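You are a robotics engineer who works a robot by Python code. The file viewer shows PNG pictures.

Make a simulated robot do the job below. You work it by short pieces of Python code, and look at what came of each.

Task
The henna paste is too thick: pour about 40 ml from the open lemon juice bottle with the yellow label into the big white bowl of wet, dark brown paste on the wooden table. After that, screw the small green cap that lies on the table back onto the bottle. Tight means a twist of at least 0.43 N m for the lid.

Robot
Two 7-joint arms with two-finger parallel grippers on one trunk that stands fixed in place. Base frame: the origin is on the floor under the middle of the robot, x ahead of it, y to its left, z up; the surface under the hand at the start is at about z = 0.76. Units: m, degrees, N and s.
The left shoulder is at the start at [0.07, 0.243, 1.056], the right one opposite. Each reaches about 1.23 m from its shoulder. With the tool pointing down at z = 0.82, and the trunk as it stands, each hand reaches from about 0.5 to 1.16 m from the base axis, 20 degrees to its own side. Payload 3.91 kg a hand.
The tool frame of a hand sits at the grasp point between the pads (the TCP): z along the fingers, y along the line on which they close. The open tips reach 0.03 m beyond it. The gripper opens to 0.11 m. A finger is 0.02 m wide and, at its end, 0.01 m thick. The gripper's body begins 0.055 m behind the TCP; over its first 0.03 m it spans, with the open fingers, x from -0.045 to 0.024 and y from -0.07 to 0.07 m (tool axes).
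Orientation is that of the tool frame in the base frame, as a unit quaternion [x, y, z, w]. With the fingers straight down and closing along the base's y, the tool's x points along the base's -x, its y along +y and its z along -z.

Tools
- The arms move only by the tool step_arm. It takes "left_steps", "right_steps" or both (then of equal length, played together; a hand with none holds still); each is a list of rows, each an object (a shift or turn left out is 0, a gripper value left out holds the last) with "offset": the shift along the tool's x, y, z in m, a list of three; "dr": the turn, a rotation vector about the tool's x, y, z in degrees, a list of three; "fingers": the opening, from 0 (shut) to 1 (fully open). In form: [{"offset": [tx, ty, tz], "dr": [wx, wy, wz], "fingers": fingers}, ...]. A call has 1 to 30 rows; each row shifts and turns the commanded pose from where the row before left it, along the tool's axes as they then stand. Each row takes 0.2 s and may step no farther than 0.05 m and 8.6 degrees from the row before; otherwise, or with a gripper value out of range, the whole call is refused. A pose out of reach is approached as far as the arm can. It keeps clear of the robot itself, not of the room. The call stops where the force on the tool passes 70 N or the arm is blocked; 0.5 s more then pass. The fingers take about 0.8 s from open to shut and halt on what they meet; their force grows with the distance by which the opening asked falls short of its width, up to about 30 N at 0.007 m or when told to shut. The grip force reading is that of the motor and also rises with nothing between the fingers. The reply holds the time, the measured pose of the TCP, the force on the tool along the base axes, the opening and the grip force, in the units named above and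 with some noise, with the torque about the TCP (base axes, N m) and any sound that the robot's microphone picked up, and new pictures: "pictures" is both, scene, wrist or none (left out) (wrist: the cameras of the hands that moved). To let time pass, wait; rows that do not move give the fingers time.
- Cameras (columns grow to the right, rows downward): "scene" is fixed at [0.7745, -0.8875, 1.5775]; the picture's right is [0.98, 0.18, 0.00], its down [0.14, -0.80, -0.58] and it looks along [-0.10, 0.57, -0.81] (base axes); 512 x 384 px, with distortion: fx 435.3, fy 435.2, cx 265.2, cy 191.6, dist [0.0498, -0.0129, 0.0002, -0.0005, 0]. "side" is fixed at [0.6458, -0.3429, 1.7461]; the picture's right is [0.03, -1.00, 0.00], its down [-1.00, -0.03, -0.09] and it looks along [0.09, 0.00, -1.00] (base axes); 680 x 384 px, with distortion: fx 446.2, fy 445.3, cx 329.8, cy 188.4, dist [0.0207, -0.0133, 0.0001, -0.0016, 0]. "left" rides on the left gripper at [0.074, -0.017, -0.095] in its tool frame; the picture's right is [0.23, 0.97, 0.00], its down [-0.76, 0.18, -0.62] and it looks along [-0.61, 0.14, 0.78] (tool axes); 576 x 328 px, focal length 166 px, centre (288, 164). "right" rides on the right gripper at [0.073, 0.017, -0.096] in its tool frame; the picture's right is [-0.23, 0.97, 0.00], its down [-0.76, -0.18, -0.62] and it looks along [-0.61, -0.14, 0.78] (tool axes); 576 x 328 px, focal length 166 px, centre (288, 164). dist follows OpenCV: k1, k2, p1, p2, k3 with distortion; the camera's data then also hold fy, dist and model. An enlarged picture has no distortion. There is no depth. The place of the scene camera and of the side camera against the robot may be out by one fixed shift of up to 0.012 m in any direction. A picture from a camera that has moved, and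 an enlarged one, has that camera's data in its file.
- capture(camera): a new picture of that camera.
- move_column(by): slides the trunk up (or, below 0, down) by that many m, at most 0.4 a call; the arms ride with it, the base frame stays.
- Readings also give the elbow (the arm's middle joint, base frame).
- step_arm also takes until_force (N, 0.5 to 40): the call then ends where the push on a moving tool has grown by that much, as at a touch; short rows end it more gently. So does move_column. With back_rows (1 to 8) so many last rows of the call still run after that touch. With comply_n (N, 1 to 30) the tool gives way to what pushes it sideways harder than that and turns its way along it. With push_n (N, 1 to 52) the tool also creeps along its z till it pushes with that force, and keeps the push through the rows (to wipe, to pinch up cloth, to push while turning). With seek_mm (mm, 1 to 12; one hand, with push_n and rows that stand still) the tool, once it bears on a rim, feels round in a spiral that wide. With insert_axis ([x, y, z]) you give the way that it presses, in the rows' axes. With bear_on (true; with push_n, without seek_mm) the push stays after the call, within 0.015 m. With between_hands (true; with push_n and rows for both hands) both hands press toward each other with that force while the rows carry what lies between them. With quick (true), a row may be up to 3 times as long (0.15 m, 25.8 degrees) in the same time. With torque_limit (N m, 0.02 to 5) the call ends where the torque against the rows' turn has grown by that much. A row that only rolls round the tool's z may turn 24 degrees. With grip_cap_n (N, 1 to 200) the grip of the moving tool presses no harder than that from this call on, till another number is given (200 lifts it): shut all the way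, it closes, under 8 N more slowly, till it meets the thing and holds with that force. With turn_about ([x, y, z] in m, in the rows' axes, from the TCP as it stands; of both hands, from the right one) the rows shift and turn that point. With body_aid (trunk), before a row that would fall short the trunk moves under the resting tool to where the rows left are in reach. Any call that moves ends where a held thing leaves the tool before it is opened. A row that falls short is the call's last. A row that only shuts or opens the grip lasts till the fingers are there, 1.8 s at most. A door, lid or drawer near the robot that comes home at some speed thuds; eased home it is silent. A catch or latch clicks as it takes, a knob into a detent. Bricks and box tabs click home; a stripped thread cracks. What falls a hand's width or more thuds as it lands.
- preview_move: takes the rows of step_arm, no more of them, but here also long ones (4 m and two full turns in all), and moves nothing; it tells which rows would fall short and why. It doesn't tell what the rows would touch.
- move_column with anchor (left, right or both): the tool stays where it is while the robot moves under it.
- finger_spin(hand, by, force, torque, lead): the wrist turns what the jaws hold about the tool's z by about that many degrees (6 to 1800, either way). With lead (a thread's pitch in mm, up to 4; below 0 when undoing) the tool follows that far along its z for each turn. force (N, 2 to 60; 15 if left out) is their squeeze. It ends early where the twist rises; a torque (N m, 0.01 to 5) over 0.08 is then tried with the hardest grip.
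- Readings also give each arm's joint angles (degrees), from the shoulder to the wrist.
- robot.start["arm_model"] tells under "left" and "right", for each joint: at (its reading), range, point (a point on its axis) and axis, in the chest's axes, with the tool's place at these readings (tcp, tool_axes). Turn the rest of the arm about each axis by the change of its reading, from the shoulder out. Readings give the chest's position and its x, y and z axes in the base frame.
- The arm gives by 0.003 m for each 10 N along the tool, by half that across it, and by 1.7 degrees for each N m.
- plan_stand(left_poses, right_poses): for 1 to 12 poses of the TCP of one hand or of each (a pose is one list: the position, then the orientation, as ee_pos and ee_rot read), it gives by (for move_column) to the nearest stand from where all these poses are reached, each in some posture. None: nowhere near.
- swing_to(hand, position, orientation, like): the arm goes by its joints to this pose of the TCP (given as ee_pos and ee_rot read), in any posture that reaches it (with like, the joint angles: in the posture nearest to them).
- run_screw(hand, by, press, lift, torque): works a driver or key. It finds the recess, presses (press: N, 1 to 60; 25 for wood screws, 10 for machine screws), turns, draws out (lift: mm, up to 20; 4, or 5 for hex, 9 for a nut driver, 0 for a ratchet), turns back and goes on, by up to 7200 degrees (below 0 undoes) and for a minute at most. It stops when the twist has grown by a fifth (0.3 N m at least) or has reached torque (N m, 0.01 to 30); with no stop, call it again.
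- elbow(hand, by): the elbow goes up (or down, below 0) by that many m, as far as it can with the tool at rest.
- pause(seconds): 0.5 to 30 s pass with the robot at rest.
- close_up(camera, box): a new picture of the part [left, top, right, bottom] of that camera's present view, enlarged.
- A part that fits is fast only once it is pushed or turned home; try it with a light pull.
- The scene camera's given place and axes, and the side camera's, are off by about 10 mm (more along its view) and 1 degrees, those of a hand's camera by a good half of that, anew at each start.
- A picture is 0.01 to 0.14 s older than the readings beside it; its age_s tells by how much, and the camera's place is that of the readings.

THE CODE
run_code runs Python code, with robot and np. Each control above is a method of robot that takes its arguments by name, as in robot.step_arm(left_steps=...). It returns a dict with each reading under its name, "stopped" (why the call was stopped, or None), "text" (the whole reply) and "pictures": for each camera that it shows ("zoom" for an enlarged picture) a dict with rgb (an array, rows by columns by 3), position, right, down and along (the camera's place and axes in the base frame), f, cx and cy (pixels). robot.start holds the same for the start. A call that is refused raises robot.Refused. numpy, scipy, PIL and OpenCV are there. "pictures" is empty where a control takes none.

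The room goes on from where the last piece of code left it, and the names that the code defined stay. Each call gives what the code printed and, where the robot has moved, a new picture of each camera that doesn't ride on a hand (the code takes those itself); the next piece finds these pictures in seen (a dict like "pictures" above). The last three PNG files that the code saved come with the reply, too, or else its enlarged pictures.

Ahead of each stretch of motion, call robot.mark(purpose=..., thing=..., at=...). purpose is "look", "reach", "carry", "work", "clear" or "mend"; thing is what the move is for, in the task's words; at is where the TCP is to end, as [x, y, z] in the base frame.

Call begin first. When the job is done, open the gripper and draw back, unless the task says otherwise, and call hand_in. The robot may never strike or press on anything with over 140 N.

Request:
begin()

```text
The code runs in /workdir/runs/start0.
time_s: 0.0
left_ee_pos: [0.906, -0.1315, 1.125]
left_ee_rot: [0.0, 1.0, 0.0, 0.0]
left_wrist_force: [0.0, -0.7, -0.9]
left_moment: [0.03, -0.04, -0.02]
left_opening: 0.1101
left_grasp_force: 0.0
left_joint angles: [94.1, 1.6, -62.0, 58.7, 77.9, -115.6, 55.3]
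left_elbow: [0.6075, 0.2254, 1.1121]
right_ee_pos: [0.5144, -0.6038, 1.1273]
right_ee_rot: [0.0, 1.0, 0.001, -0.001]
right_wrist_force: [0.9, -0.7, 0.1]
right_moment: [-0.01, -0.01, -0.01]
right_opening: 0.1103
right_grasp_force: 0.1
right_joint angles: [22.3, 109.9, -4.7, 115.2, 114.5, -98.0, 22.2]
right_elbow: [0.0347, -0.7528, 1.2393]
trunk travel left (down, up): [-0.501, 0.439]
chest position: [0.0082, -0.0054, 1.0564]
chest axes: [[1.0, 0.0, -0.0083], [0.0, 1.0, 0.0051], [0.0083, -0.0051, 1.0]]
at 0 s; pictures: scene, side
```

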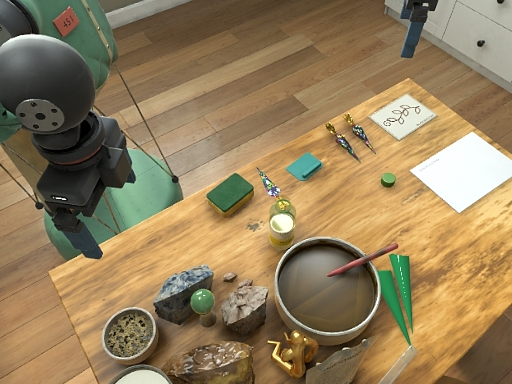

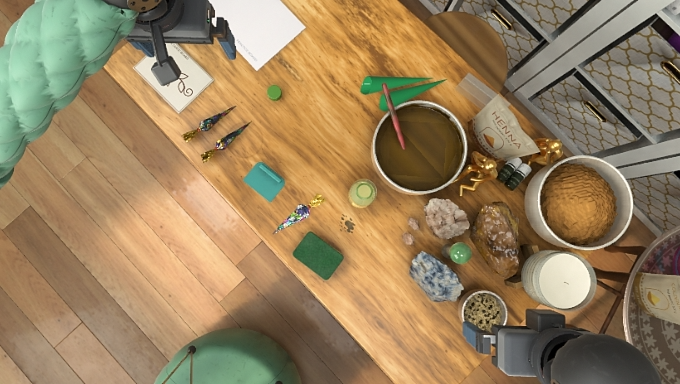

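```python
from PIL import Image
import json
print(robot.start.keys())
print(json.dumps(robot.start['arm_model'])[:3000] if isinstance(robot.start['arm_model'],dict) else robot.start['arm_model'])
for k,p in robot.start['pictures'].items():
    print(k,{a:b for a,b in p.items() if a!='rgb'})
def save(p,name,scale=1):
    im=Image.fromarray(p['rgb'] if isinstance(p,dict) else p)
    if scale!=1: im=im.resize((int(im.width*scale),int(im.height*scale)),Image.LANCZOS)
    im.save(name)
z1=robot.close_up(camera='scene',box=[240,180,330,260])
z2=robot.close_up(camera='side',box=[325,165,405,225])
z3=robot.close_up(camera='scene',box=[220,150,440,360])
for z in (z1,z2,z3):
    p=z['pictures']['zoom'];print(p['rgb'].shape,{a:b for a,b in p.items() if a!='rgb'})
```

```text
dict_keys(['stopped', 'text', 'time_s', 'left_ee_pos', 'left_ee_rot', 'left_wrist_force', 'left_moment', 'left_opening', 'left_grasp_force', 'left_joint angles', 'left_elbow', 'right_ee_pos', 'right_ee_rot', 'right_wrist_force', 'right_moment', 'right_opening', 'right_grasp_force', 'right_joint angles', 'right_elbow', 'trunk travel left (down, up)', 'chest position', 'chest axes', 'pictures', 'arm_model'])
{"left": {"at": [94.09, 1.63, -61.96, 58.7, 77.92, -115.63, 55.27], "range": [[-66.0, 170.0], [-23.0, 147.0], [-147.0, 147.0], [2.0, 144.0], [-164.0, 164.0], [-115.0, 115.0], [-172.0, 172.0]], "point": [[0.0612, 0.1613, 0.0004], [0.0612, 0.2479, 0.0], [0.2229, 0.2526, 0.0129], [0.5997, 0.2309, 0.0605], [0.7125, 0.1311, 0.1253], [0.8847, -0.119, 0.2771], [0.8856, -0.1195, 0.2221]], "axis": [[0.0, -1.0, 0.0051], [-0.0795, 0.0051, 0.9968], [-0.9964, -0.0289, -0.0793], [0.0835, -0.4744, -0.8763], [-0.5072, 0.7368, -0.4472], [-0.8213, -0.5704, -0.0083], [-0.0161, 0.0086, 0.9998]], "slides": [false, false, false,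 false, false, false, false], "tcp": [0.8877, -0.1207, 0.0872], "tool_axes": [[-0.9999, -0.0009, -0.016], [-0.0008, 1.0, -0.0086], [0.0161, -0.0086, -0.9998]]}, "right": {"at": [22.32, 109.89, -4.68, 115.17, 114.47, -98.01, 22.22], "range": [[-66.0, 170.0], [-23.0, 147.0], [-147.0, 147.0], [2.0, 144.0], [-164.0, 164.0], [-115.0, 115.0], [-172.0, 172.0]], "point": [[0.0612, -0.1505, 0.002], [0.0612, -0.2371, 0.0025], [0.0398, -0.3894, 0.0541], [0.0251, -0.7457, 0.1864], [0.1818, -0.7177, 0.2261], [0.4922, -0.5902, 0.277], [0.4931, -0.5907, 0.2221]], "axis": [[0.0, -1.0, 0.0051], [-0.9219, -0.0019, -0.3874], [-0.1319, -0.9387, 0.3185], [-0.2878, 0.3437, 0.8939], [0.9146, 0.3755, 0.1501], [0.3778, -0.9258, 0.0142], [0.0154, -0.009, -0.9998]], "slides": [false, false, false, false, false, false, false], "tcp": [0.4952, -0.5919, 0.0871], "tool_axes": [[-0.9999, 0.0003, -0.0155], [0.0004, 1.0, -0.009], [0.0154, -0.009, -0.9998]]}}
scene {'position': array([ 0.7745, -0.8875,  1.5775]), 'right': array([0.9843, 0.1766, 0.    ]), 'down': array([ 0.1438, -0.8013, -0.5808]), 'along': array([-0.1026,  0.5717, -0.8141]), 'f': 435.3, 'cx': 265.2, 'cy': 191.6, 'fy': 435.2, 'dist': array([ 0.0498, -0.0129,  0.0002, -0.0005,  0.    ]), 'model': 'radial', 'age_s': 0.044}
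right {'position': array([ 0.4411, -0.5863,  1.2231]), 'right': array([2.274e-01, 9.738e-01, 8.000e-04]), 'down': array([ 0.7621, -0.1785,  0.6225]), 'along': array([ 0.6064, -0.1409, -0.7826]), 'f': 165.7, 'cx': 288.0, 'cy': 164.0, 'age_s': 0.034}
left {'position': array([ 0.8328, -0.1497,  1.2198]), 'right': array([-2.287e-01,  9.735e-01,  9.000e-04]), 'down': array([0.7618, 0.1783, 0.6228]), 'along': array([ 0.6061,  0.1431, -0.7824]), 'f': 165.7, 'cx': 288.0, 'cy': 164.0, 'age_s': 0.033}
side {'position': array([ 0.6458, -0.3429,  1.7461]), 'right': array([ 0.0311, -0.9995,  0.    ]), 'down': array([-0.9959, -0.031 , -0.0851]), 'along': array([ 0.085 ,  0.0026, -0.9964]), 'f': 446.2, 'cx': 329.8, 'cy': 188.4, 'fy': 445.3, 'dist': array([ 0.0207, -0.0133,  0.0001, -0.0016,  0.    ]), 'model': 'radial', 'age_s': 0.031}
(384, 512, 3) {'position': array([ 0.7745, -0.8875,  1.5775]), 'right': array([0.9843, 0.1766, 0.    ]), 'down': array([ 0.1438, -0.8013, -0.5808]), 'along': array([-0.1026,  0.5717, -0.8141]), 'f': 2091.3, 'cx': 160.9, 'cy': 55.7, 'age_s': 0.044}
(385, 680, 3) {'position': array([ 0.6458, -0.3429,  1.7461]), 'right': array([ 0.0311, -0.9995,  0.    ]), 'down': array([-0.9959, -0.031 , -0.0851]), 'along': array([ 0.085 ,  0.0026, -0.9964]), 'f': 2859.4, 'cx': 114.3, 'cy': 149.9, 'age_s': 0.031}
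(384, 512, 3) {'position': array([ 0.7745, -0.8875,  1.5775]), 'right': array([0.9843, 0.1766, 0.    ]), 'down': array([ 0.1438, -0.8013, -0.5808]), 'along': array([-0.1026,  0.5717, -0.8141]), 'f': 800.8, 'cx': 137.8, 'cy': 76.5, 'age_s': 0.044}
at 0 s; pictures: 002_zoom.png, 003_zoom.png, 004_zoom.png
```

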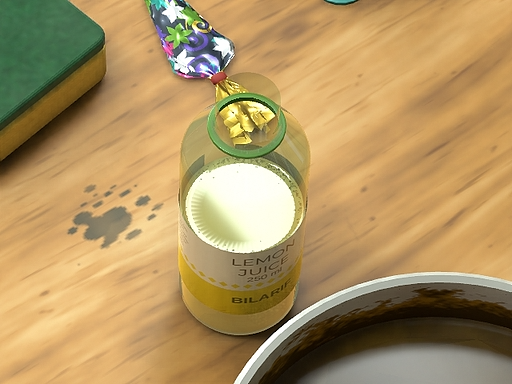

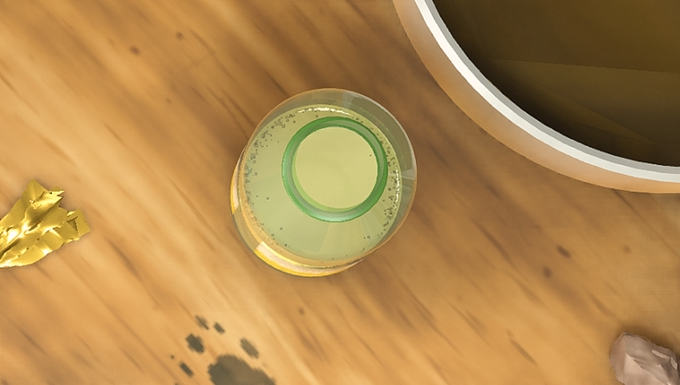

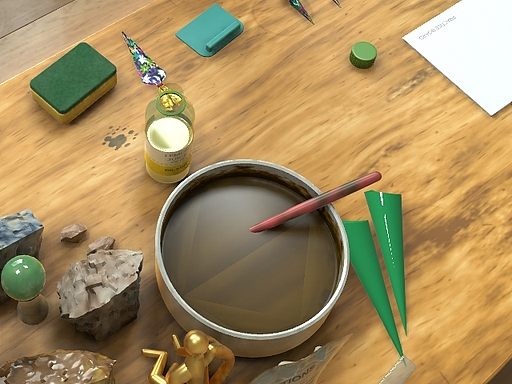

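```python
Z1,Z2,Z3=[z['pictures']['zoom'] for z in (z1,z2,z3)]
save(robot.start['pictures']['left'],'l.png',2)
save(robot.start['pictures']['right'],'r.png',2)
zc1=robot.close_up(camera='scene',box=[363,160,413,200])['pictures']['zoom']
zc2=robot.close_up(camera='side',box=[245,72,305,112])['pictures']['zoom']
save(np.hstack([zc1['rgb'][:384],zc2['rgb'][:384]]),'c.png')
for p in (zc1,zc2): print(p['rgb'].shape,p['f'],p['cx'],p['cy'])
```

```text
(384, 512, 3) 4182.6 -919.3 303.0
(385, 680, 3) 4289.1 865.1 1119.7
at 0 s; pictures: l.png, r.png, c.png
```

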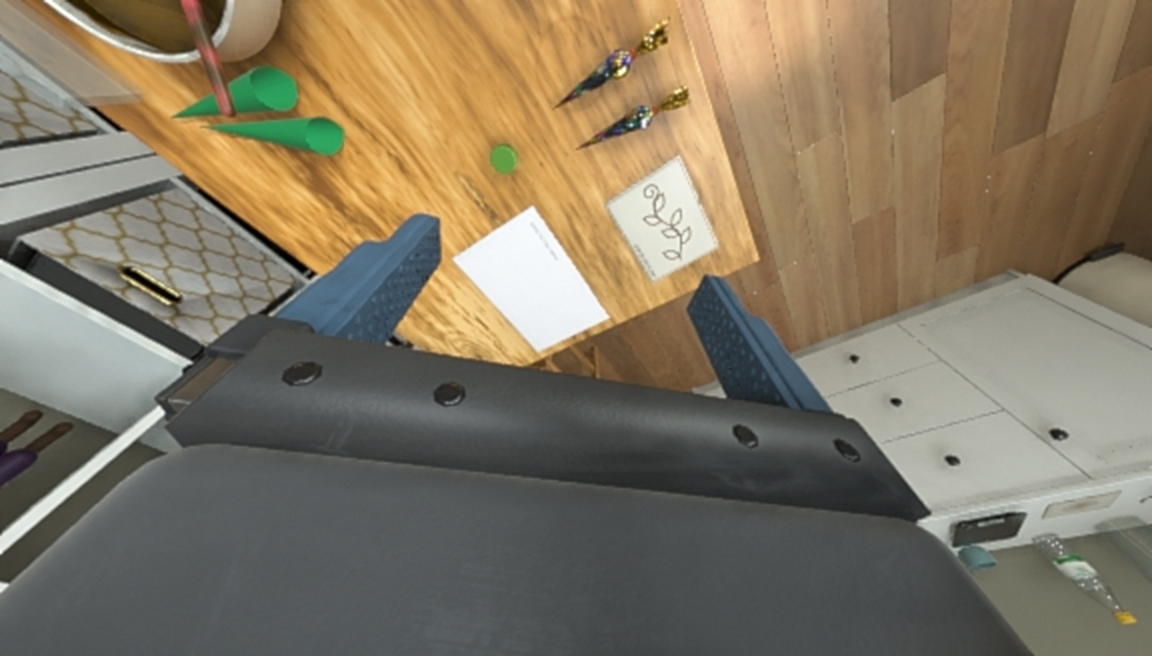

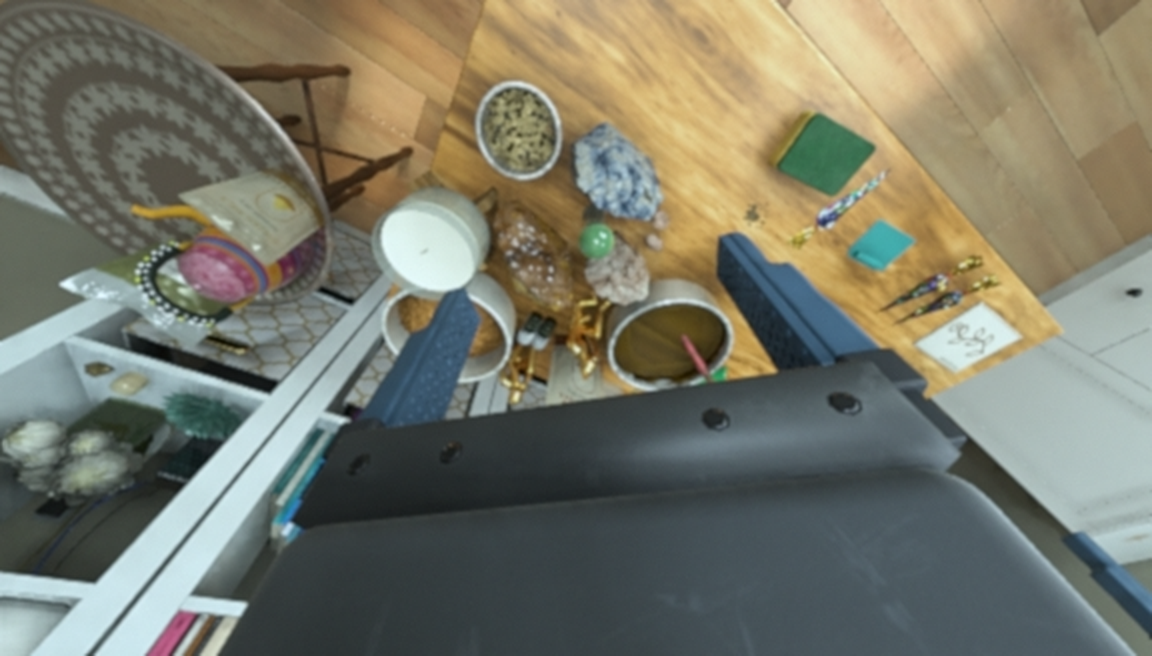

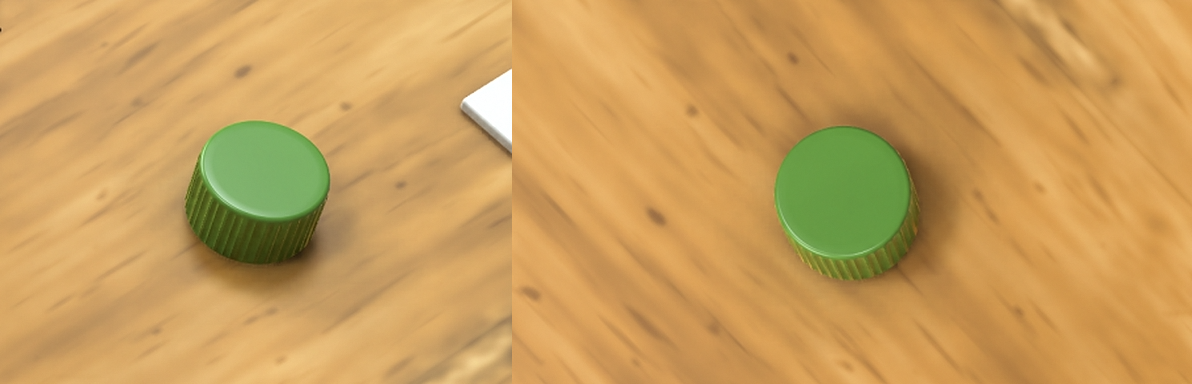

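```python
import cv2
from scipy.spatial.transform import Rotation as R
def ray(p,u,v):
    fx=p['f'];fy=p.get('fy',fx)
    x=(u-p['cx'])/fx;y=(v-p['cy'])/fy
    if 'dist' in p and p['dist'] is not None:
        K=np.array([[fx,0,p['cx']],[0,fy,p['cy']],[0,0,1.]])
        x,y=cv2.undistortPoints(np.array([[[u,v]]],float),K,np.array(p['dist']))[0,0]
    d=x*np.array(p['right'])+y*np.array(p['down'])+np.array(p['along'])
    return np.array(p['position'],float),d/np.linalg.norm(d)
def onz(p,u,v,z):
    o,d=ray(p,u,v);return o+d*(z-o[2])/d[2]
def proj(p,X):
    X=np.atleast_2d(X)-np.array(p['position'])
    c=np.stack([X@p['right'],X@p['down'],X@p['along']],1)
    x=c[:,0]/c[:,2];y=c[:,1]/c[:,2]
    if 'dist' in p and p['dist'] is not None:
        k1,k2,p1,p2,k3=p['dist'];r2=x*x+y*y;s=1+k1*r2+k2*r2*r2+k3*r2**3
        x,y=x*s+2*p1*x*y+p2*(r2+2*x*x),y*s+p1*(r2+2*y*y)+2*p2*x*y
    return np.stack([p['cx']+p['f']*x,p['cy']+p.get('fy',p['f'])*y],1)
def tri(*rays):
    A=np.zeros((3,3));b=np.zeros(3)
    for o,d in rays:
        M=np.eye(3)-np.outer(d,d);A+=M;b+=M@o
    X=np.linalg.solve(A,b)
    return X,[np.linalg.norm(np.cross(X-o,d)) for o,d in rays]
np.set_printoptions(precision=4,suppress=True)
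S=robot.start['pictures']
print('mouth',tri(ray(Z1,247,125),ray(Z2,335,168)))
print('cap top',tri(ray(zc1,265,170),ray(zc2,843-512,191)))
print('cap top',tri(ray(zc1,265,170),ray(zc2,843-512,191),ray(S['left'],503/2,158/2)))
print('cap top',tri(ray(zc1,265,170),ray(S['left'],503/2,158/2)))
print('stain',tri(ray(Z1,113,221),ray(S['right'],752/2,214/2)))
print('base',onz(Z1,240,290,0.76))
zb2=robot.close_up(camera='side',box=[330,70,510,210])['pictures']['zoom']
zb3=robot.close_up(camera='scene',box=[256,190,310,256])['pictures']['zoom']
save(zb2,'a.png',1.5);save(zb3,'b.png',2.5)
for p in (zb2,zb3): print(p['rgb'].shape,p['f'],p['cx'],p['cy'])
```

```text
mouth (array([ 0.7216, -0.4091,  0.8546]), [np.float64(0.003304545771130955), np.float64(0.003304545771131297)])
cap top (array([ 0.9538, -0.2046,  0.7371]), [np.float64(0.0018095747281964769), np.float64(0.0018095747281962943)])
cap top (array([ 0.9485, -0.2138,  0.7521]), [np.float64(0.004543370393255237), np.float64(0.006925953270279059), np.float64(0.0057630931210712446)])
cap top (array([ 0.9485, -0.2185,  0.7542]), [np.float64(0.0033877007668135476), np.float64(0.0033877007668134448)])
stain (array([ 0.6645, -0.3825,  0.7353]), [np.float64(0.009838436813848434), np.float64(0.009838436813848474)])
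base [ 0.7287 -0.4332  0.76  ]
(385, 680, 3) 1225.4 92.4 325.3
(384, 512, 3) 2534.4 152.4 9.4
at 0 s; pictures: a.png, b.png
```

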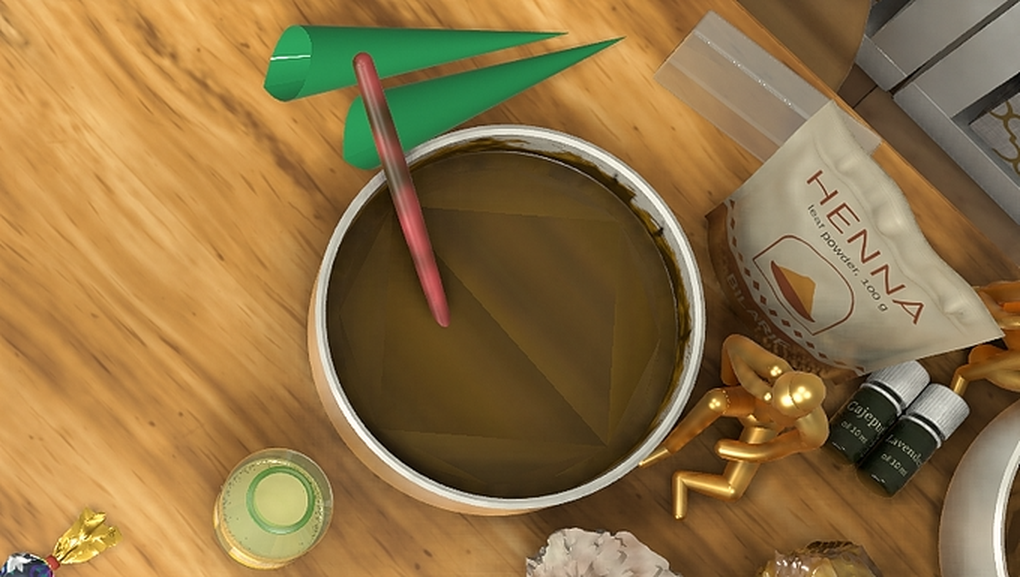

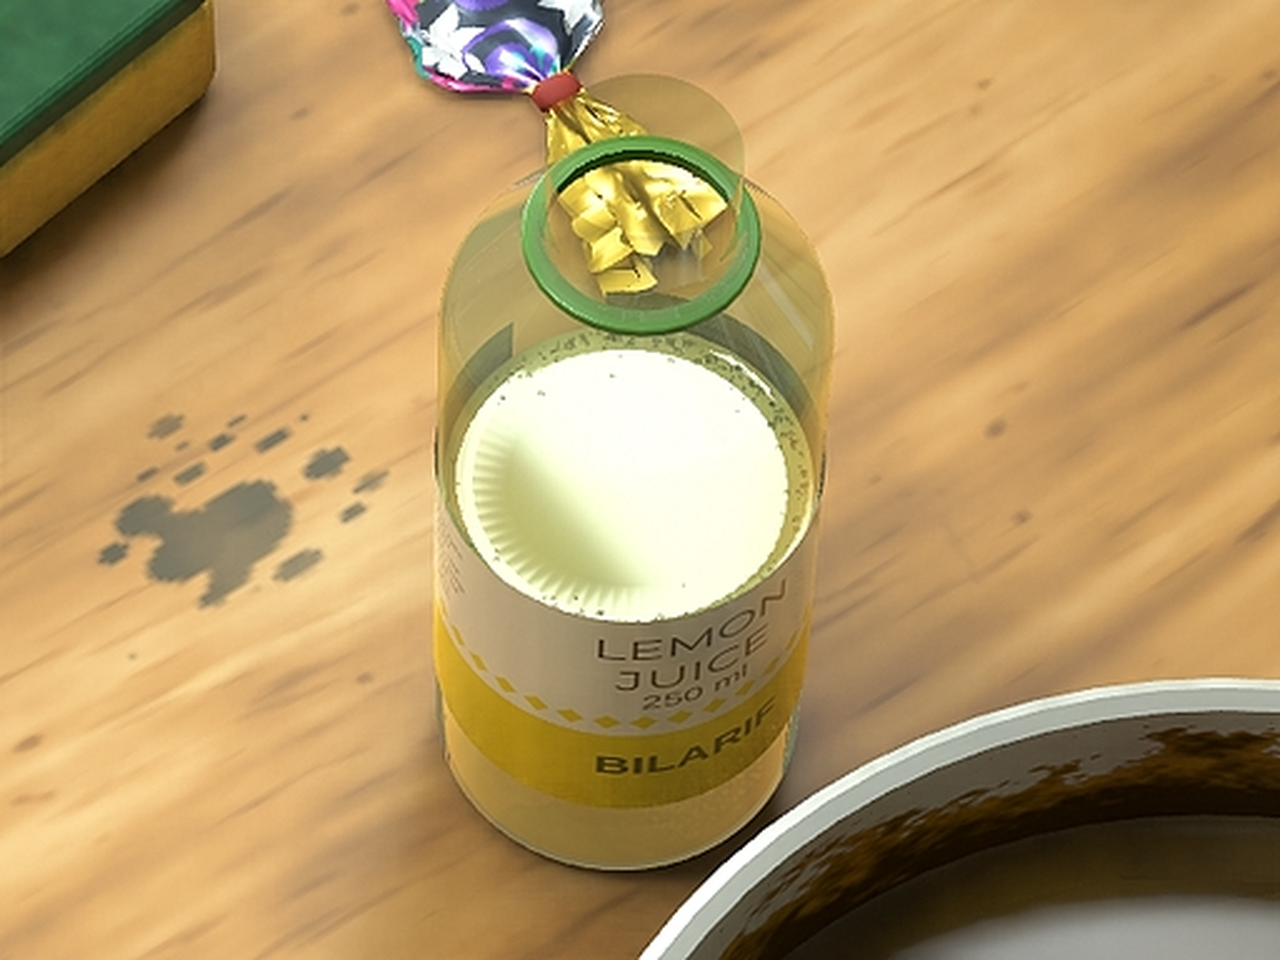

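```python
import datetime
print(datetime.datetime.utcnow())
def zoom(cam,box): return robot.close_up(camera=cam,box=[int(b) for b in box])['pictures']['zoom']
fl=zoom('scene',[385,0,455,62]); fr=zoom('scene',[30,150,150,270])
sl=zoom('side',[115,0,245,90]); sr=zoom('side',[450,295,580,384])
save(np.hstack([fl['rgb'],fr['rgb']]),'a.png',1.6)
save(np.vstack([sl['rgb'],sr['rgb']]),'b.png',1.6)
hl=zoom('left',[150,70,420,220]);hr=zoom('right',[160,80,430,230])
save(np.vstack([hl['rgb'],hr['rgb']]),'c.png',2)
for p in (fl,fr,sl,sr,hl,hr): print(p['rgb'].shape,p['f'],p['cx'],p['cy'])
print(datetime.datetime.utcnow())
```

```text
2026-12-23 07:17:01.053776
(384, 512, 3) 2723.4 -701.3 1185.1
(384, 512, 3) 1399.9 813.1 133.2
(385, 680, 3) 1909.8 976.8 804.4
(385, 680, 3) 1932.9 -460.2 -460.9
(328, 576, 3) 353.6 294.4 204.5
(328, 576, 3) 353.6 273.1 183.2
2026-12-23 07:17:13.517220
at 0 s; pictures: a.png, b.png, c.png
```

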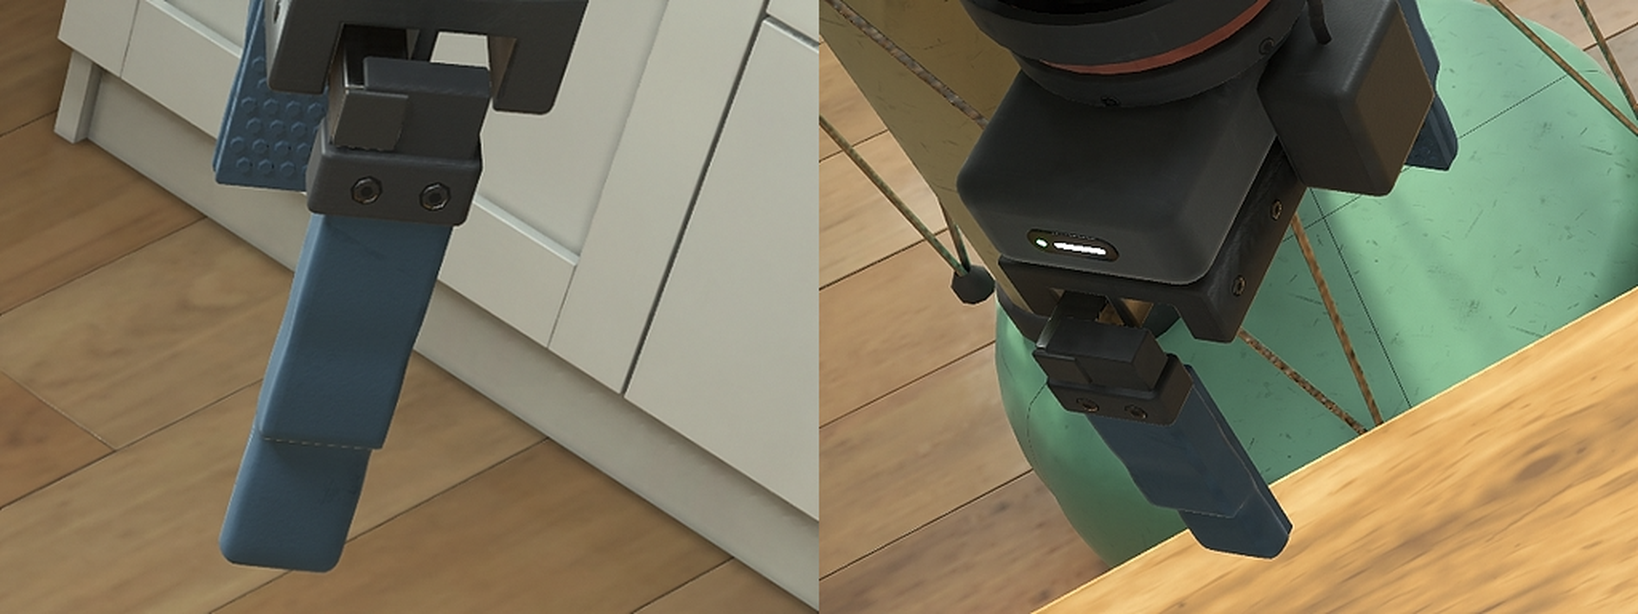

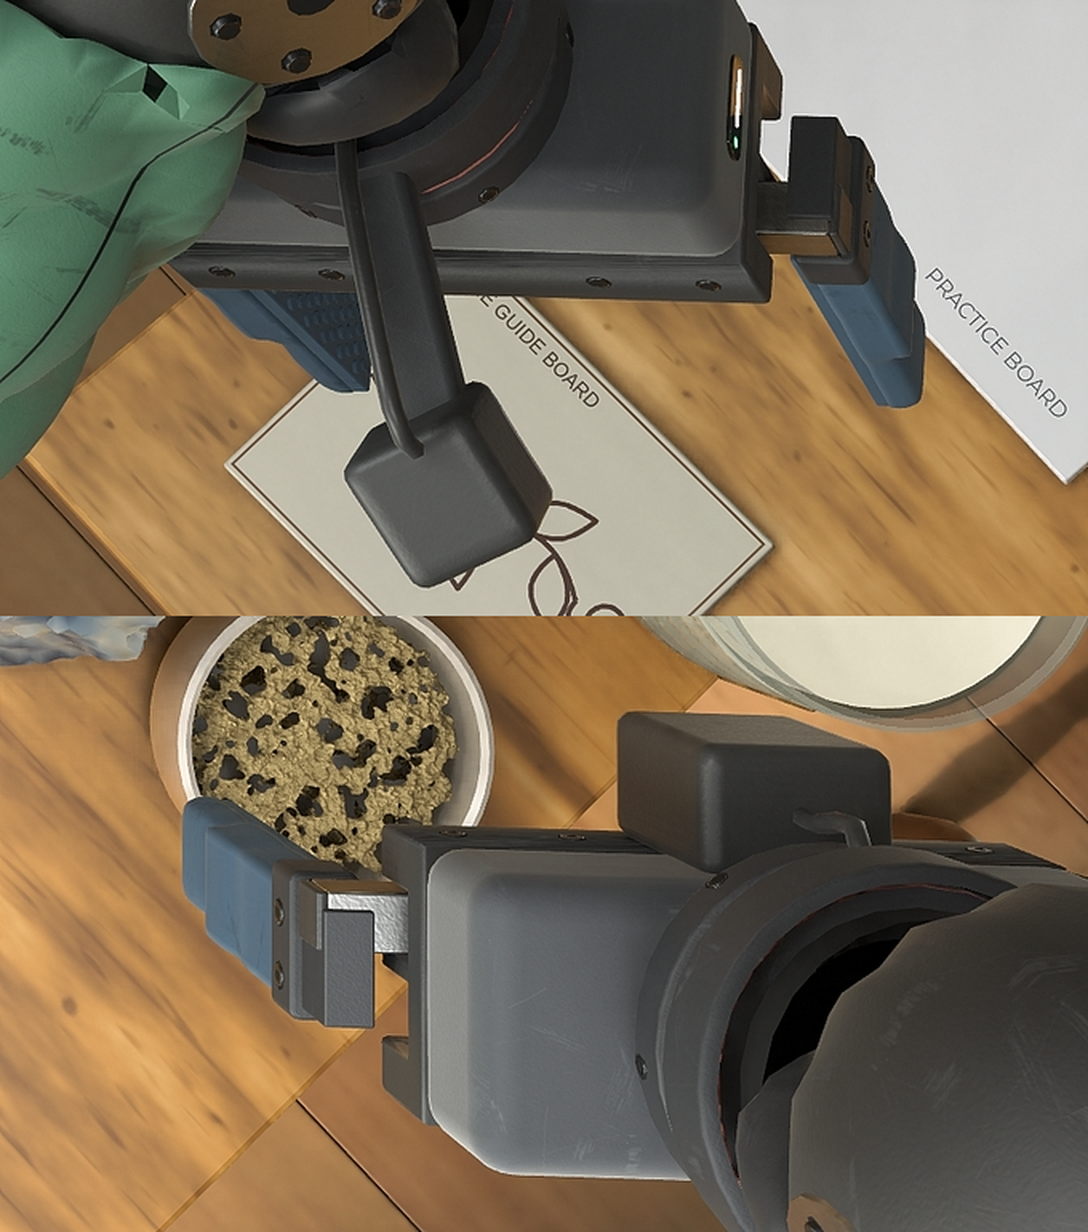

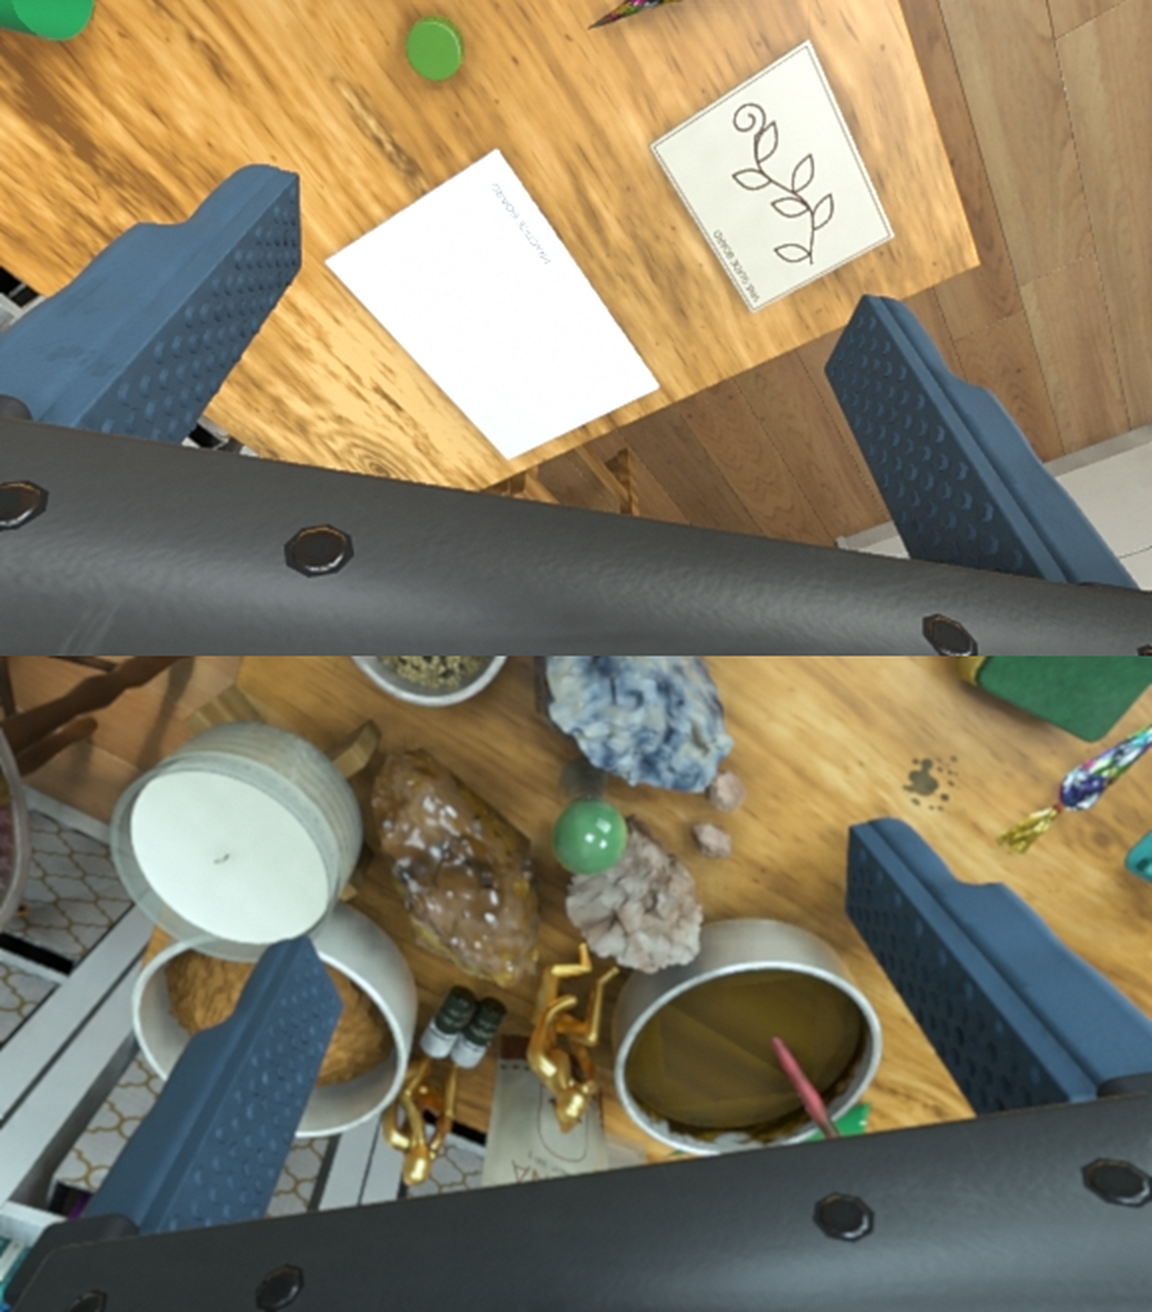

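```python
tiles={}
def grid(cam,W,H,nx,ny,x0=0,y0=0):
    out=[]
    for i in range(nx):
        for j in range(ny):
            out.append(zoom(cam,[x0+i*W/nx,y0+j*H/ny,x0+(i+1)*W/nx,y0+(j+1)*H/ny]))
    return out
tiles['scene']=grid('scene',512,384,3,3)
tiles['side']=grid('side',680,384,3,3)
tiles['left']=grid('left',432,246,3,3,x0=20)
tiles['right']=grid('right',432,246,3,3,x0=144)
for k in tiles: print(k,[ (t['position'],t['along']) for t in tiles[k][:3]])
```

```text
scene [(array([ 0.7745, -0.8875,  1.5775]), array([-0.1026,  0.5717, -0.8141])), (array([ 0.7745, -0.8875,  1.5775]), array([-0.1026,  0.5717, -0.8141])), (array([ 0.7745, -0.8875,  1.5775]), array([-0.1026,  0.5717, -0.8141]))]
side [(array([ 0.6458, -0.3429,  1.7461]), array([ 0.085 ,  0.0026, -0.9964])), (array([ 0.6458, -0.3429,  1.7461]), array([ 0.085 ,  0.0026, -0.9964])), (array([ 0.6458, -0.3429,  1.7461]), array([ 0.085 ,  0.0026, -0.9964]))]
left [(array([ 0.8328, -0.1497,  1.2198]), array([ 0.6061,  0.1431, -0.7824])), (array([ 0.8328, -0.1497,  1.2198]), array([ 0.6061,  0.1431, -0.7824])), (array([ 0.8328, -0.1497,  1.2198]), array([ 0.6061,  0.1431, -0.7824]))]
right [(array([ 0.4411, -0.5863,  1.2231]), array([ 0.6064, -0.1409, -0.7826])), (array([ 0.4411, -0.5863,  1.2231]), array([ 0.6064, -0.1409, -0.7826])), (array([ 0.4411, -0.5863,  1.2231]), array([ 0.6064, -0.1409, -0.7826]))]
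at 0 s; pictures: 048_zoom.png, 049_zoom.png, 050_zoom.png
```

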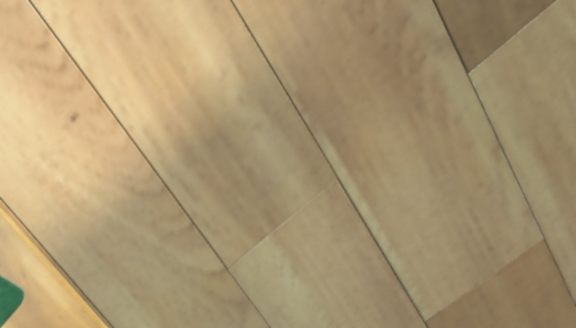

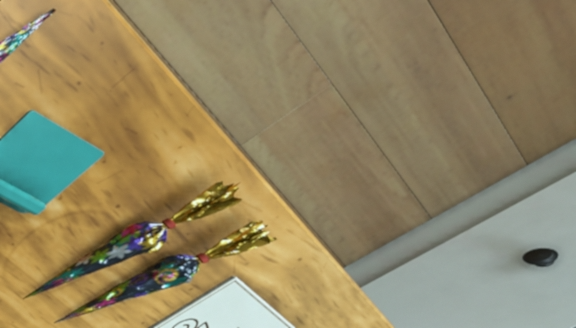

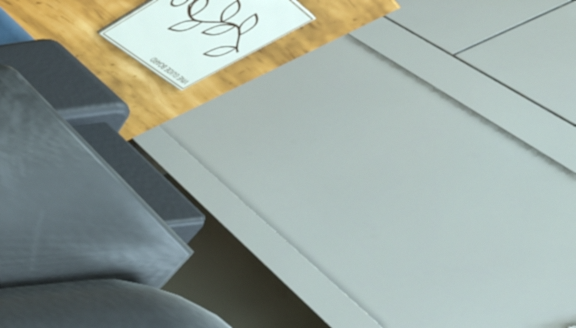

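```python
def ortho(ts,z,x0=0.3,x1=1.3,y0=-1.0,y1=0.2,res=0.001):
    xs=np.arange(x1,x0,-res);ys=np.arange(y1,y0,-res)
    Y,X=np.meshgrid(ys,xs)
    P=np.stack([X.ravel(),Y.ravel(),np.full(X.size,z)],1)
    out=np.zeros(X.shape+(3,),np.uint8);idx=np.full(X.shape,-1)
    for i,t in enumerate(ts):
        uv=proj(t,P).astype(np.float32);h,w=t['rgb'].shape[:2]
        front=((P-t['position'])@t['along']>0.01).reshape(X.shape)
        u=uv[:,0].reshape(X.shape);v=uv[:,1].reshape(X.shape)
        m=(u>=0)&(u<=w)&(v>=0)&(v<=h)&front
        im=cv2.remap(t['rgb'],u-0.5,v-0.5,cv2.INTER_LINEAR,borderMode=cv2.BORDER_REPLICATE)
        out[m]=im[m];idx[m]=i
    return out,idx,xs,ys
# use one pose per camera (mean)
for k in tiles:
    for key in ('position','right','down','along'):
        m=np.mean([t[key] for t in tiles[k]],0)
        for t in tiles[k]: t[key]=m
O={k:ortho(tiles[k],0.74) for k in tiles}
save(np.vstack([np.hstack([O['scene'][0],O['side'][0]]),np.hstack([O['left'][0],O['right'][0]])]),'a.png',0.7)
```

```text
at 0 s; pictures: a.png
```

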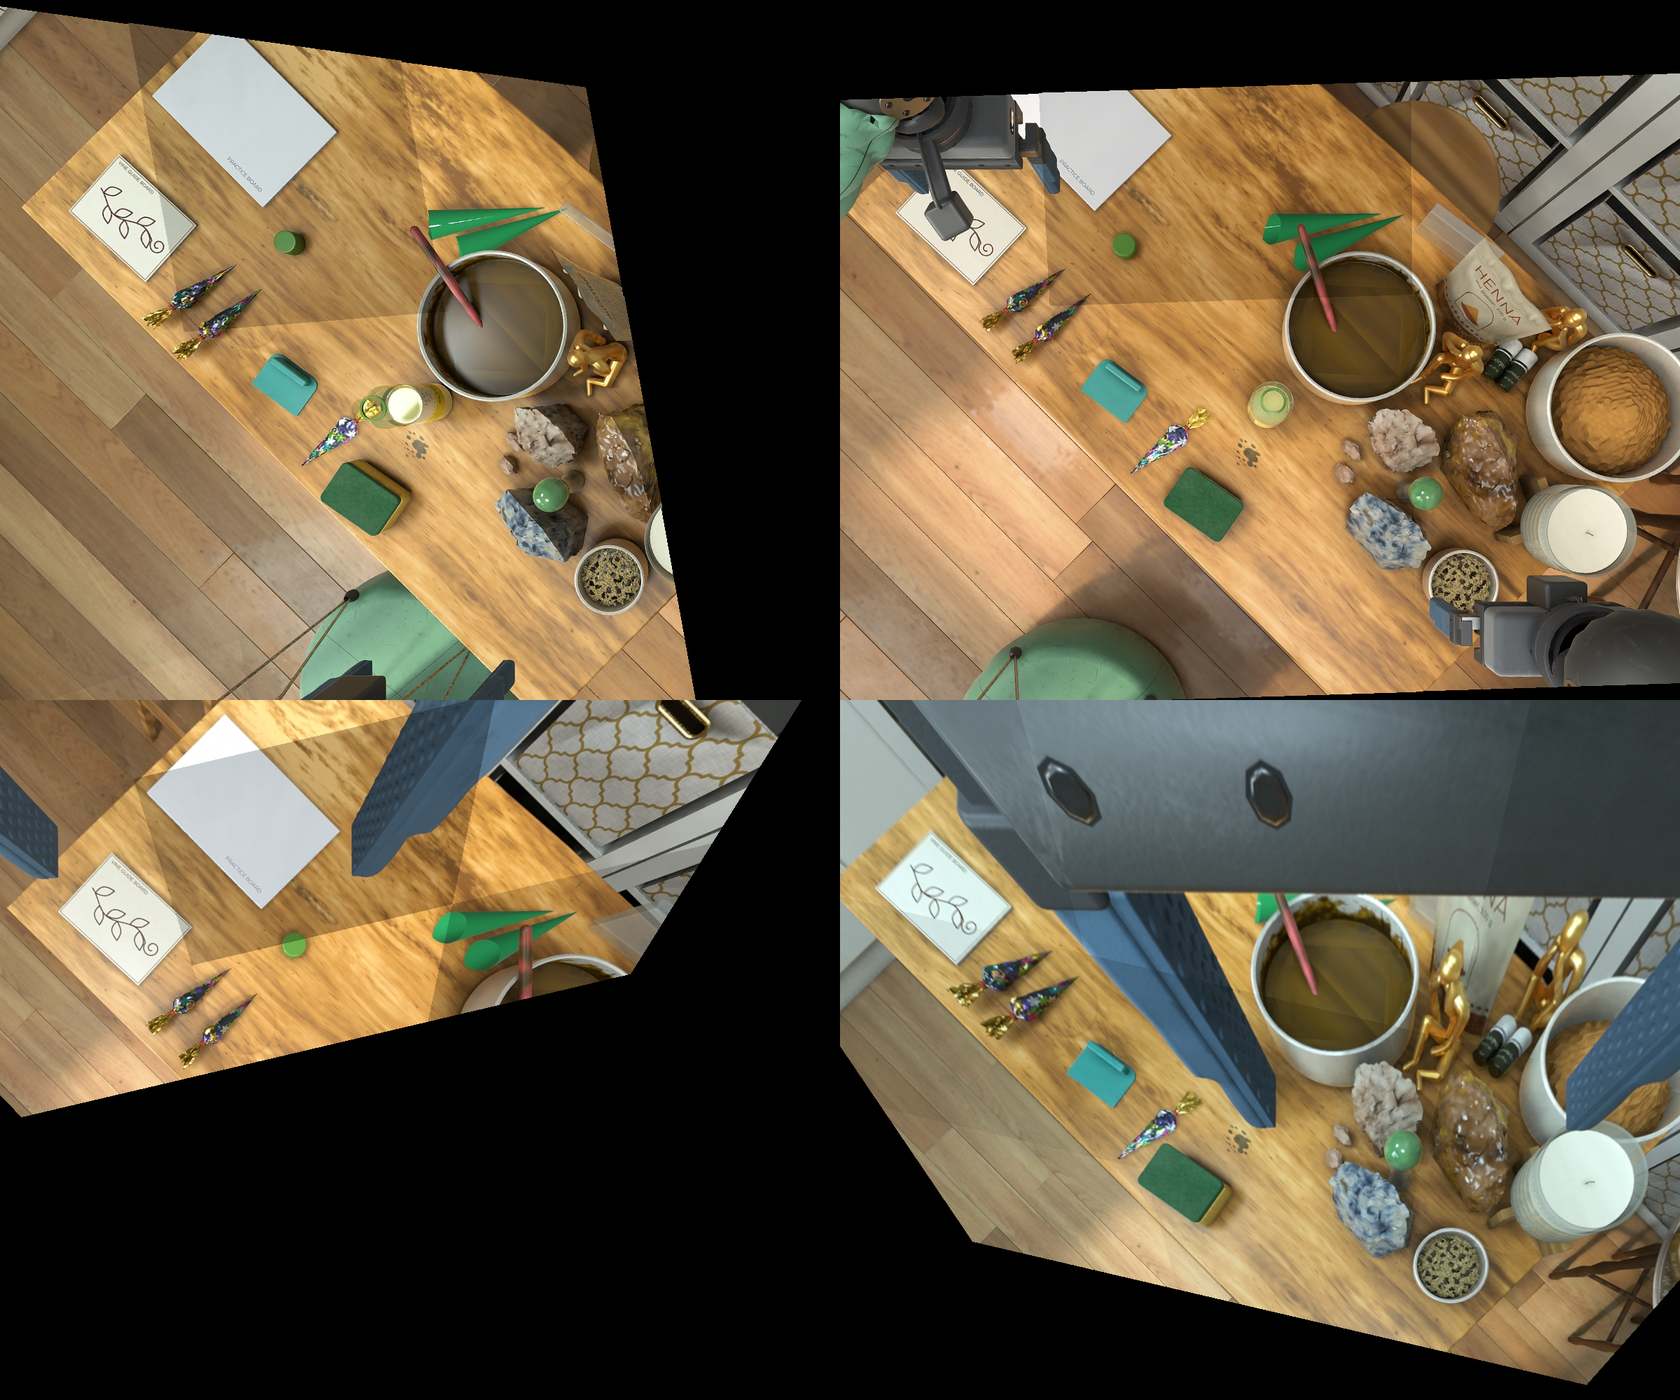

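```python
from scipy.optimize import least_squares
def hp(im):
    g=np.log(cv2.cvtColor(im,cv2.COLOR_RGB2GRAY).astype(np.float32)+10)
    return cv2.GaussianBlur(g,(0,0),1.2)-cv2.GaussianBlur(g,(0,0),6)
def woodmask(im):
    h=cv2.cvtColor(im,cv2.COLOR_RGB2HSV)
    return (h[...,0]>10)&(h[...,0]<26)&(h[...,1]>80)&(h[...,2]>70)
def match(Oa,Ob,z,half=22,srch=40,step=20,thr=0.75,mask=None):
    A,ia,xs,ys=Oa;B,ib,_,_=Ob;a=hp(A);b=hp(B);out=[]
    wm=woodmask(A) if mask is None else mask
    res=xs[0]-xs[1]
    for r in range(half+srch,a.shape[0]-half-srch,step):
        for c in range(half+srch,a.shape[1]-half-srch,step):
            sl_=np.s_[r-half:r+half+1,c-half:c+half+1]
            if ia[sl_].min()<0 or ia[sl_].min()!=ia[sl_].max() or wm[sl_].mean()<0.97 or ib[r,c]<0: continue
            m=cv2.matchTemplate(b[r-half-srch:r+half+srch+1,c-half-srch:c+half+srch+1],a[sl_],cv2.TM_CCOEFF_NORMED)
            _,mx,_,(j,i)=cv2.minMaxLoc(m)
            if mx<thr or min(i,j)<1 or max(i,j)>2*srch-1: continue
            n=m[i-1:i+2,j-1:j+2].astype(float)
            g=np.array([n[2,1]-n[0,1],n[1,2]-n[1,0]])/2
            H=np.array([[n[2,1]+n[0,1]-2*n[1,1],(n[2,2]+n[0,0]-n[0,2]-n[2,0])/4],[0,n[1,2]+n[1,0]-2*n[1,1]]]);H[1,0]=H[0,1]
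            if np.linalg.eigvalsh(H).max()>-0.01: continue
            d=-np.linalg.solve(H,g)
            dr=i-srch+d[0];dc=j-srch+d[1]
            out.append([xs[r],ys[c],z,xs[r]-dr*res,ys[c]-dc*res,z,mx])
    out=np.array(out)
    if len(out)>8:
        Hh,inl=cv2.findHomography(out[:,:2],out[:,3:5],cv2.RANSAC,1.5*res);out=out[inl.ravel()>0]
    return out
cams=['scene','side','left','right']
M={}
for i,a in enumerate(cams):
    for b in cams[i+1:]:
        M[a,b]=match(O[a],O[b],0.74);print(a,b,len(M[a,b]),(M[a,b][:,3:5]-M[a,b][:,:2]).mean(0) if len(M[a,b]) else None)
OF={k:ortho(tiles[k],0.0,x0=0.0,x1=1.6,y0=-0.6,y1=1.2,res=0.002) for k in tiles}
MF={}
for i,a in enumerate(cams):
    for b in cams[i+1:]:
        MF[a,b]=match(OF[a],OF[b],0.0,mask=np.ones(OF[a][1].shape,bool),thr=0.7);print('floor',a,b,len(MF[a,b]),(MF[a,b][:,3:5]-MF[a,b][:,:2]).mean(0) if len(MF[a,b]) else None)
```

```text
scene side 208 [-0.0091  0.0109]
scene left 114 [-0.0029 -0.0006]
scene right 55 [0.0083 0.0294]
side left 111 [ 0.0034 -0.0128]
side right 99 [0.0185 0.0137]
left right 10 [0.0259 0.0272]
floor scene side 106 [-0.0204  0.0516]
floor scene left 23 [0.0038 0.0434]
floor scene right 18 [0.0176 0.0704]
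floor side left 101 [ 0.0092 -0.0079]
floor side right 95 [0.0194 0.016 ]
floor left right 159 [0.0138 0.0247]
at 0 s; pictures: none, as the robot has not moved
```

```python
def corr(p,dp,dr):
    q=dict(p);Rm=R.from_rotvec(dr).as_matrix()
    q['position']=np.array(p['position'])+dp
    for k in('right','down','along'): q[k]=Rm@np.array(p[k])
    return q
st=robot.start
def toolpt(hand,x,s=st): return np.array(s[hand+'_ee_pos'])+R.from_quat(s[hand+'_ee_rot']).apply(x)
def fobs(w,zt,th):
  return [('left',hl,'left',[w,-.055,zt],(298/2,174/2)),('left',hl,'left',[-w,-.055,zt],(301/2,259/2)),('left',hl,'left',[w,.055,zt],(865/2,295/2)),('left',hl,'left',[-w,.055,zt],(825/2,371/2)),
  ('right',hr,'right',[w,-.055,zt],(306/2,280/2)),('right',hr,'right',[-w,-.055,zt],(342/2,353/2)),('right',hr,'right',[w,.055,zt],(849/2,171/2)),('right',hr,'right',[-w,.055,zt],(847/2,256/2)),
  ('scene',fl,'left',[0,-.055-th,zt],(277/1.6,568/1.6)),('scene',fl,'left',[w,.055,zt],(217/1.6,183/1.6)),
  ('scene',fr,'right',[0,-.055-th,zt],(419/1.6,554/1.6)),('scene',fr,'right',[-w,.055,zt],(629/1.6,170/1.6)),
  ('side',sl,'left',[w,.055,zt],(369/1.6,390/1.6)),('side',sl,'left',[w,-.055-th,zt],(921/1.6,406/1.6)),('side',sr,'right',[0,.055+th,zt],(183/1.6,234/1.6))]
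def resid(x,verbose=False):
    D={c:(x[6*i:6*i+3],x[6*i+3:6*i+6]) for i,c in enumerate(cams)};zt=x[24];zf=x[25];w,ztip,th=x[26:29]
    r=[]
    def back(c,P,z):
        o=tiles[c][0]['position'];d=R.from_rotvec(D[c][1]).apply(P-o);o=o+D[c][0]
        return (o+d*((z-o[2])/d[:,2])[:,None])[:,:2]
    for MM,z,s in((M,zt,0.001),(MF,zf,0.003)):
        for (a,b),m in MM.items():
            if len(m)<9: continue
            e=back(a,m[:,:3],z)-back(b,m[:,3:6],z);r.append(e.ravel()/s)
            if verbose: print(a,b,z,np.median(np.abs(e),0)*1000)
    for c,p,h,X,uv in fobs(w,ztip,th):
        o,d=ray(corr(p,*D[c]),*uv);e=np.cross(toolpt(h,X)-o,d);r.append(e/0.0007)
        if verbose: print(c,h,e*1000)
    for c in cams:
        s=1 if c in('scene','side') else .55
        r.append(D[c][0]/(0.012*s));r.append(D[c][1]/np.radians(1*s))
    r.append([(zt-.76)/.02,zf/0.003,(w-.01)/.001,(ztip-.03)/.002,(th-.009)/.001])
    return np.concatenate(r)
x0=np.r_[np.zeros(24),0.75,0,.01,.03,.009]
sol=least_squares(resid,x0,loss='soft_l1',x_scale=0.01)
resid(sol.x,True)
cov=np.linalg.inv(sol.jac.T@sol.jac)
for i,c in enumerate(cams): print(c,sol.x[6*i:6*i+3],np.degrees(sol.x[6*i+3:6*i+6]))
print(sol.x[24:],np.sqrt(np.diag(cov))[24:])
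```

```text
scene side 0.7581853193026111 [0.1172 0.127 ]
scene left 0.7581853193026111 [0.2231 0.2532]
scene right 0.7581853193026111 [0.2696 0.3989]
side left 0.7581853193026111 [0.2006 0.167 ]
side right 0.7581853193026111 [0.1658 0.1513]
left right 0.7581853193026111 [0.2176 0.2691]
scene side -0.002165497503977184 [0.5421 0.6285]
scene left -0.002165497503977184 [0.4667 0.3957]
scene right -0.002165497503977184 [0.4239 0.5196]
side left -0.002165497503977184 [0.3429 0.4498]
side right -0.002165497503977184 [0.3939 0.458 ]
left right -0.002165497503977184 [0.3523 0.3679]
left left [-0.7286 -0.2185 -0.2525]
left left [-0.5104  1.573  -0.7897]
left left [ 0.4685 -0.0278  0.1904]
left left [ 0.5344 -0.0572  0.2841]
right right [-0.5339  0.1831 -0.3707]
right right [-0.7452 -0.3612 -0.306 ]
right right [0.2957 0.1629 0.2069]
right right [0.5317 0.4553 0.506 ]
scene left [-0.2749  0.052  -0.0019]
scene left [-0.5057  0.0532 -0.0398]
scene right [ 0.0694 -0.4797 -0.2475]
scene right [ 0.2334 -0.7145 -0.6095]
side left [ 0.2539 -0.0318  0.0832]
side left [-0.1587 -0.1778 -0.1016]
side right [ 0.2973 -0.25    0.0113]
scene [-0.0017  0.0034  0.0085] [ 0.6522  0.4043 -0.3438]
side [ 0.0041 -0.0048 -0.0022] [ 0.1707 -0.2093  0.0646]
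left [0.0078 0.0026 0.0023] [ 0.1644  0.4222 -0.1527]
right [-0.0024 -0.0052  0.0026] [-0.3705 -0.0178  0.3398]
[ 0.7582 -0.0022  0.0096  0.0298  0.0107] [0.0017 0.0023 0.0003 0.0017 0.0005]
at 0 s; pictures: none, as the robot has not moved
```

```python
D={c:(sol.x[6*i:6*i+3].copy(),sol.x[6*i+3:6*i+6].copy()) for i,c in enumerate(cams)}
ZT=sol.x[24]
# hand cams: express correction in the camera's own axes
DL={}
for c in('left','right'):
    t=tiles[c][0];B=np.stack([t['right'],t['down'],t['along']],1);DL[c]=(B.T@D[c][0],B.T@D[c][1])
def C(p,c):
    if c in DL:
        B=np.stack([p['right'],p['down'],p['along']],1);return corr(p,B@DL[c][0],B@DL[c][1])
    return corr(p,*D[c])
def Z(c,box): return C(zoom(c,box),c)
b1=C(zb3,'scene');b2=C(Z2,'side')
print('ring',tri(ray(b1,642/2.5,235/2.5),ray(b2,335,168.5)))
print('cap',tri(ray(C(zc1,'scene'),265,170),ray(C(zc2,'side'),331,191),ray(C(hl,'left'),434/2,48/2)))
def circ(c,r,n=90,ax=None):
    a=np.linspace(0,2*np.pi,n);P=np.stack([r*np.cos(a),r*np.sin(a),0*a],1)
    if ax is not None: P=ax.apply(P)
    return P+np.array(c)
def fitcirc(obs,x0,fixz=None,fixxy=None):
    def un(x):
        x=np.array(x)
        if fixz is not None:x[2]=fixz
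        if fixxy is not None:x[:2]=fixxy
        return x
    def f(x):
        x=un(x)
        return [np.linalg.norm(onz(p,u,v,x[2])[:2]-x[:2])-x[3] for p,pts in obs for u,v in pts]
    s=least_squares(f,x0);return un(s.x),np.abs(s.fun).max()
A=lambda l,s=1:np.array(l,float)/s
print('ring',fitcirc([(b1,A([(522,230),(640,136),(762,238),(645,335)],2.5)),(b2,A([(282,168),(335,116),(389,168),(335,222)]))],[.72,-.41,.87,.017]))
print('base',fitcirc([(b1,A([(449,765),(480,813),(540,853),(620,869),(700,850),(750,815),(785,765)],2.5))],[.72,-.41,ZT,.027],fixz=ZT))
bw1=C(Z3,'scene');bw2=C(zb2,'side')
print('bowl outer',fitcirc([(bw1,A([(157,248),(250,159),(350,252),(255,341)])),(bw2,A([(315,315),(510,125),(706,315),(512,509)],1.5))],[.82,-.53,.85,.1]))
print('spatula top',tri(ray(bw1,377,176),ray(bw2,362/1.5,62/1.5)))
print('spatula in paste',tri(ray(bw1,251,230),ray(bw2,444/1.5,325/1.5)))
```

```text
ring (array([ 0.7224, -0.4093,  0.8876]), [np.float64(0.00011633547751195212), np.float64(0.00011633547751216024)])
cap (array([ 0.9467, -0.2116,  0.7756]), [np.float64(0.0004874185590913209), np.float64(0.0008349777110655896), np.float64(0.0013044657546475923)])
ring (array([ 0.7224, -0.4094,  0.8879,  0.016 ]), np.float64(9.016630152077279e-05))
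base (array([ 0.7216, -0.4074,  0.7582,  0.0267]), np.float64(0.00016392633386444824))
bowl outer (array([ 0.8249, -0.5265,  0.83  ,  0.0981]), np.float64(0.0012544109265617415))
spatula top (array([ 0.9421, -0.4457,  0.8617]), [np.float64(6.873628697124393e-05), np.float64(6.873628697121625e-05)])
spatula in paste (array([ 0.8239, -0.4979,  0.8012]), [np.float64(0.00029138713781013775), np.float64(0.0002913871378101489)])
at 0 s; pictures: none, as the robot has not moved
```

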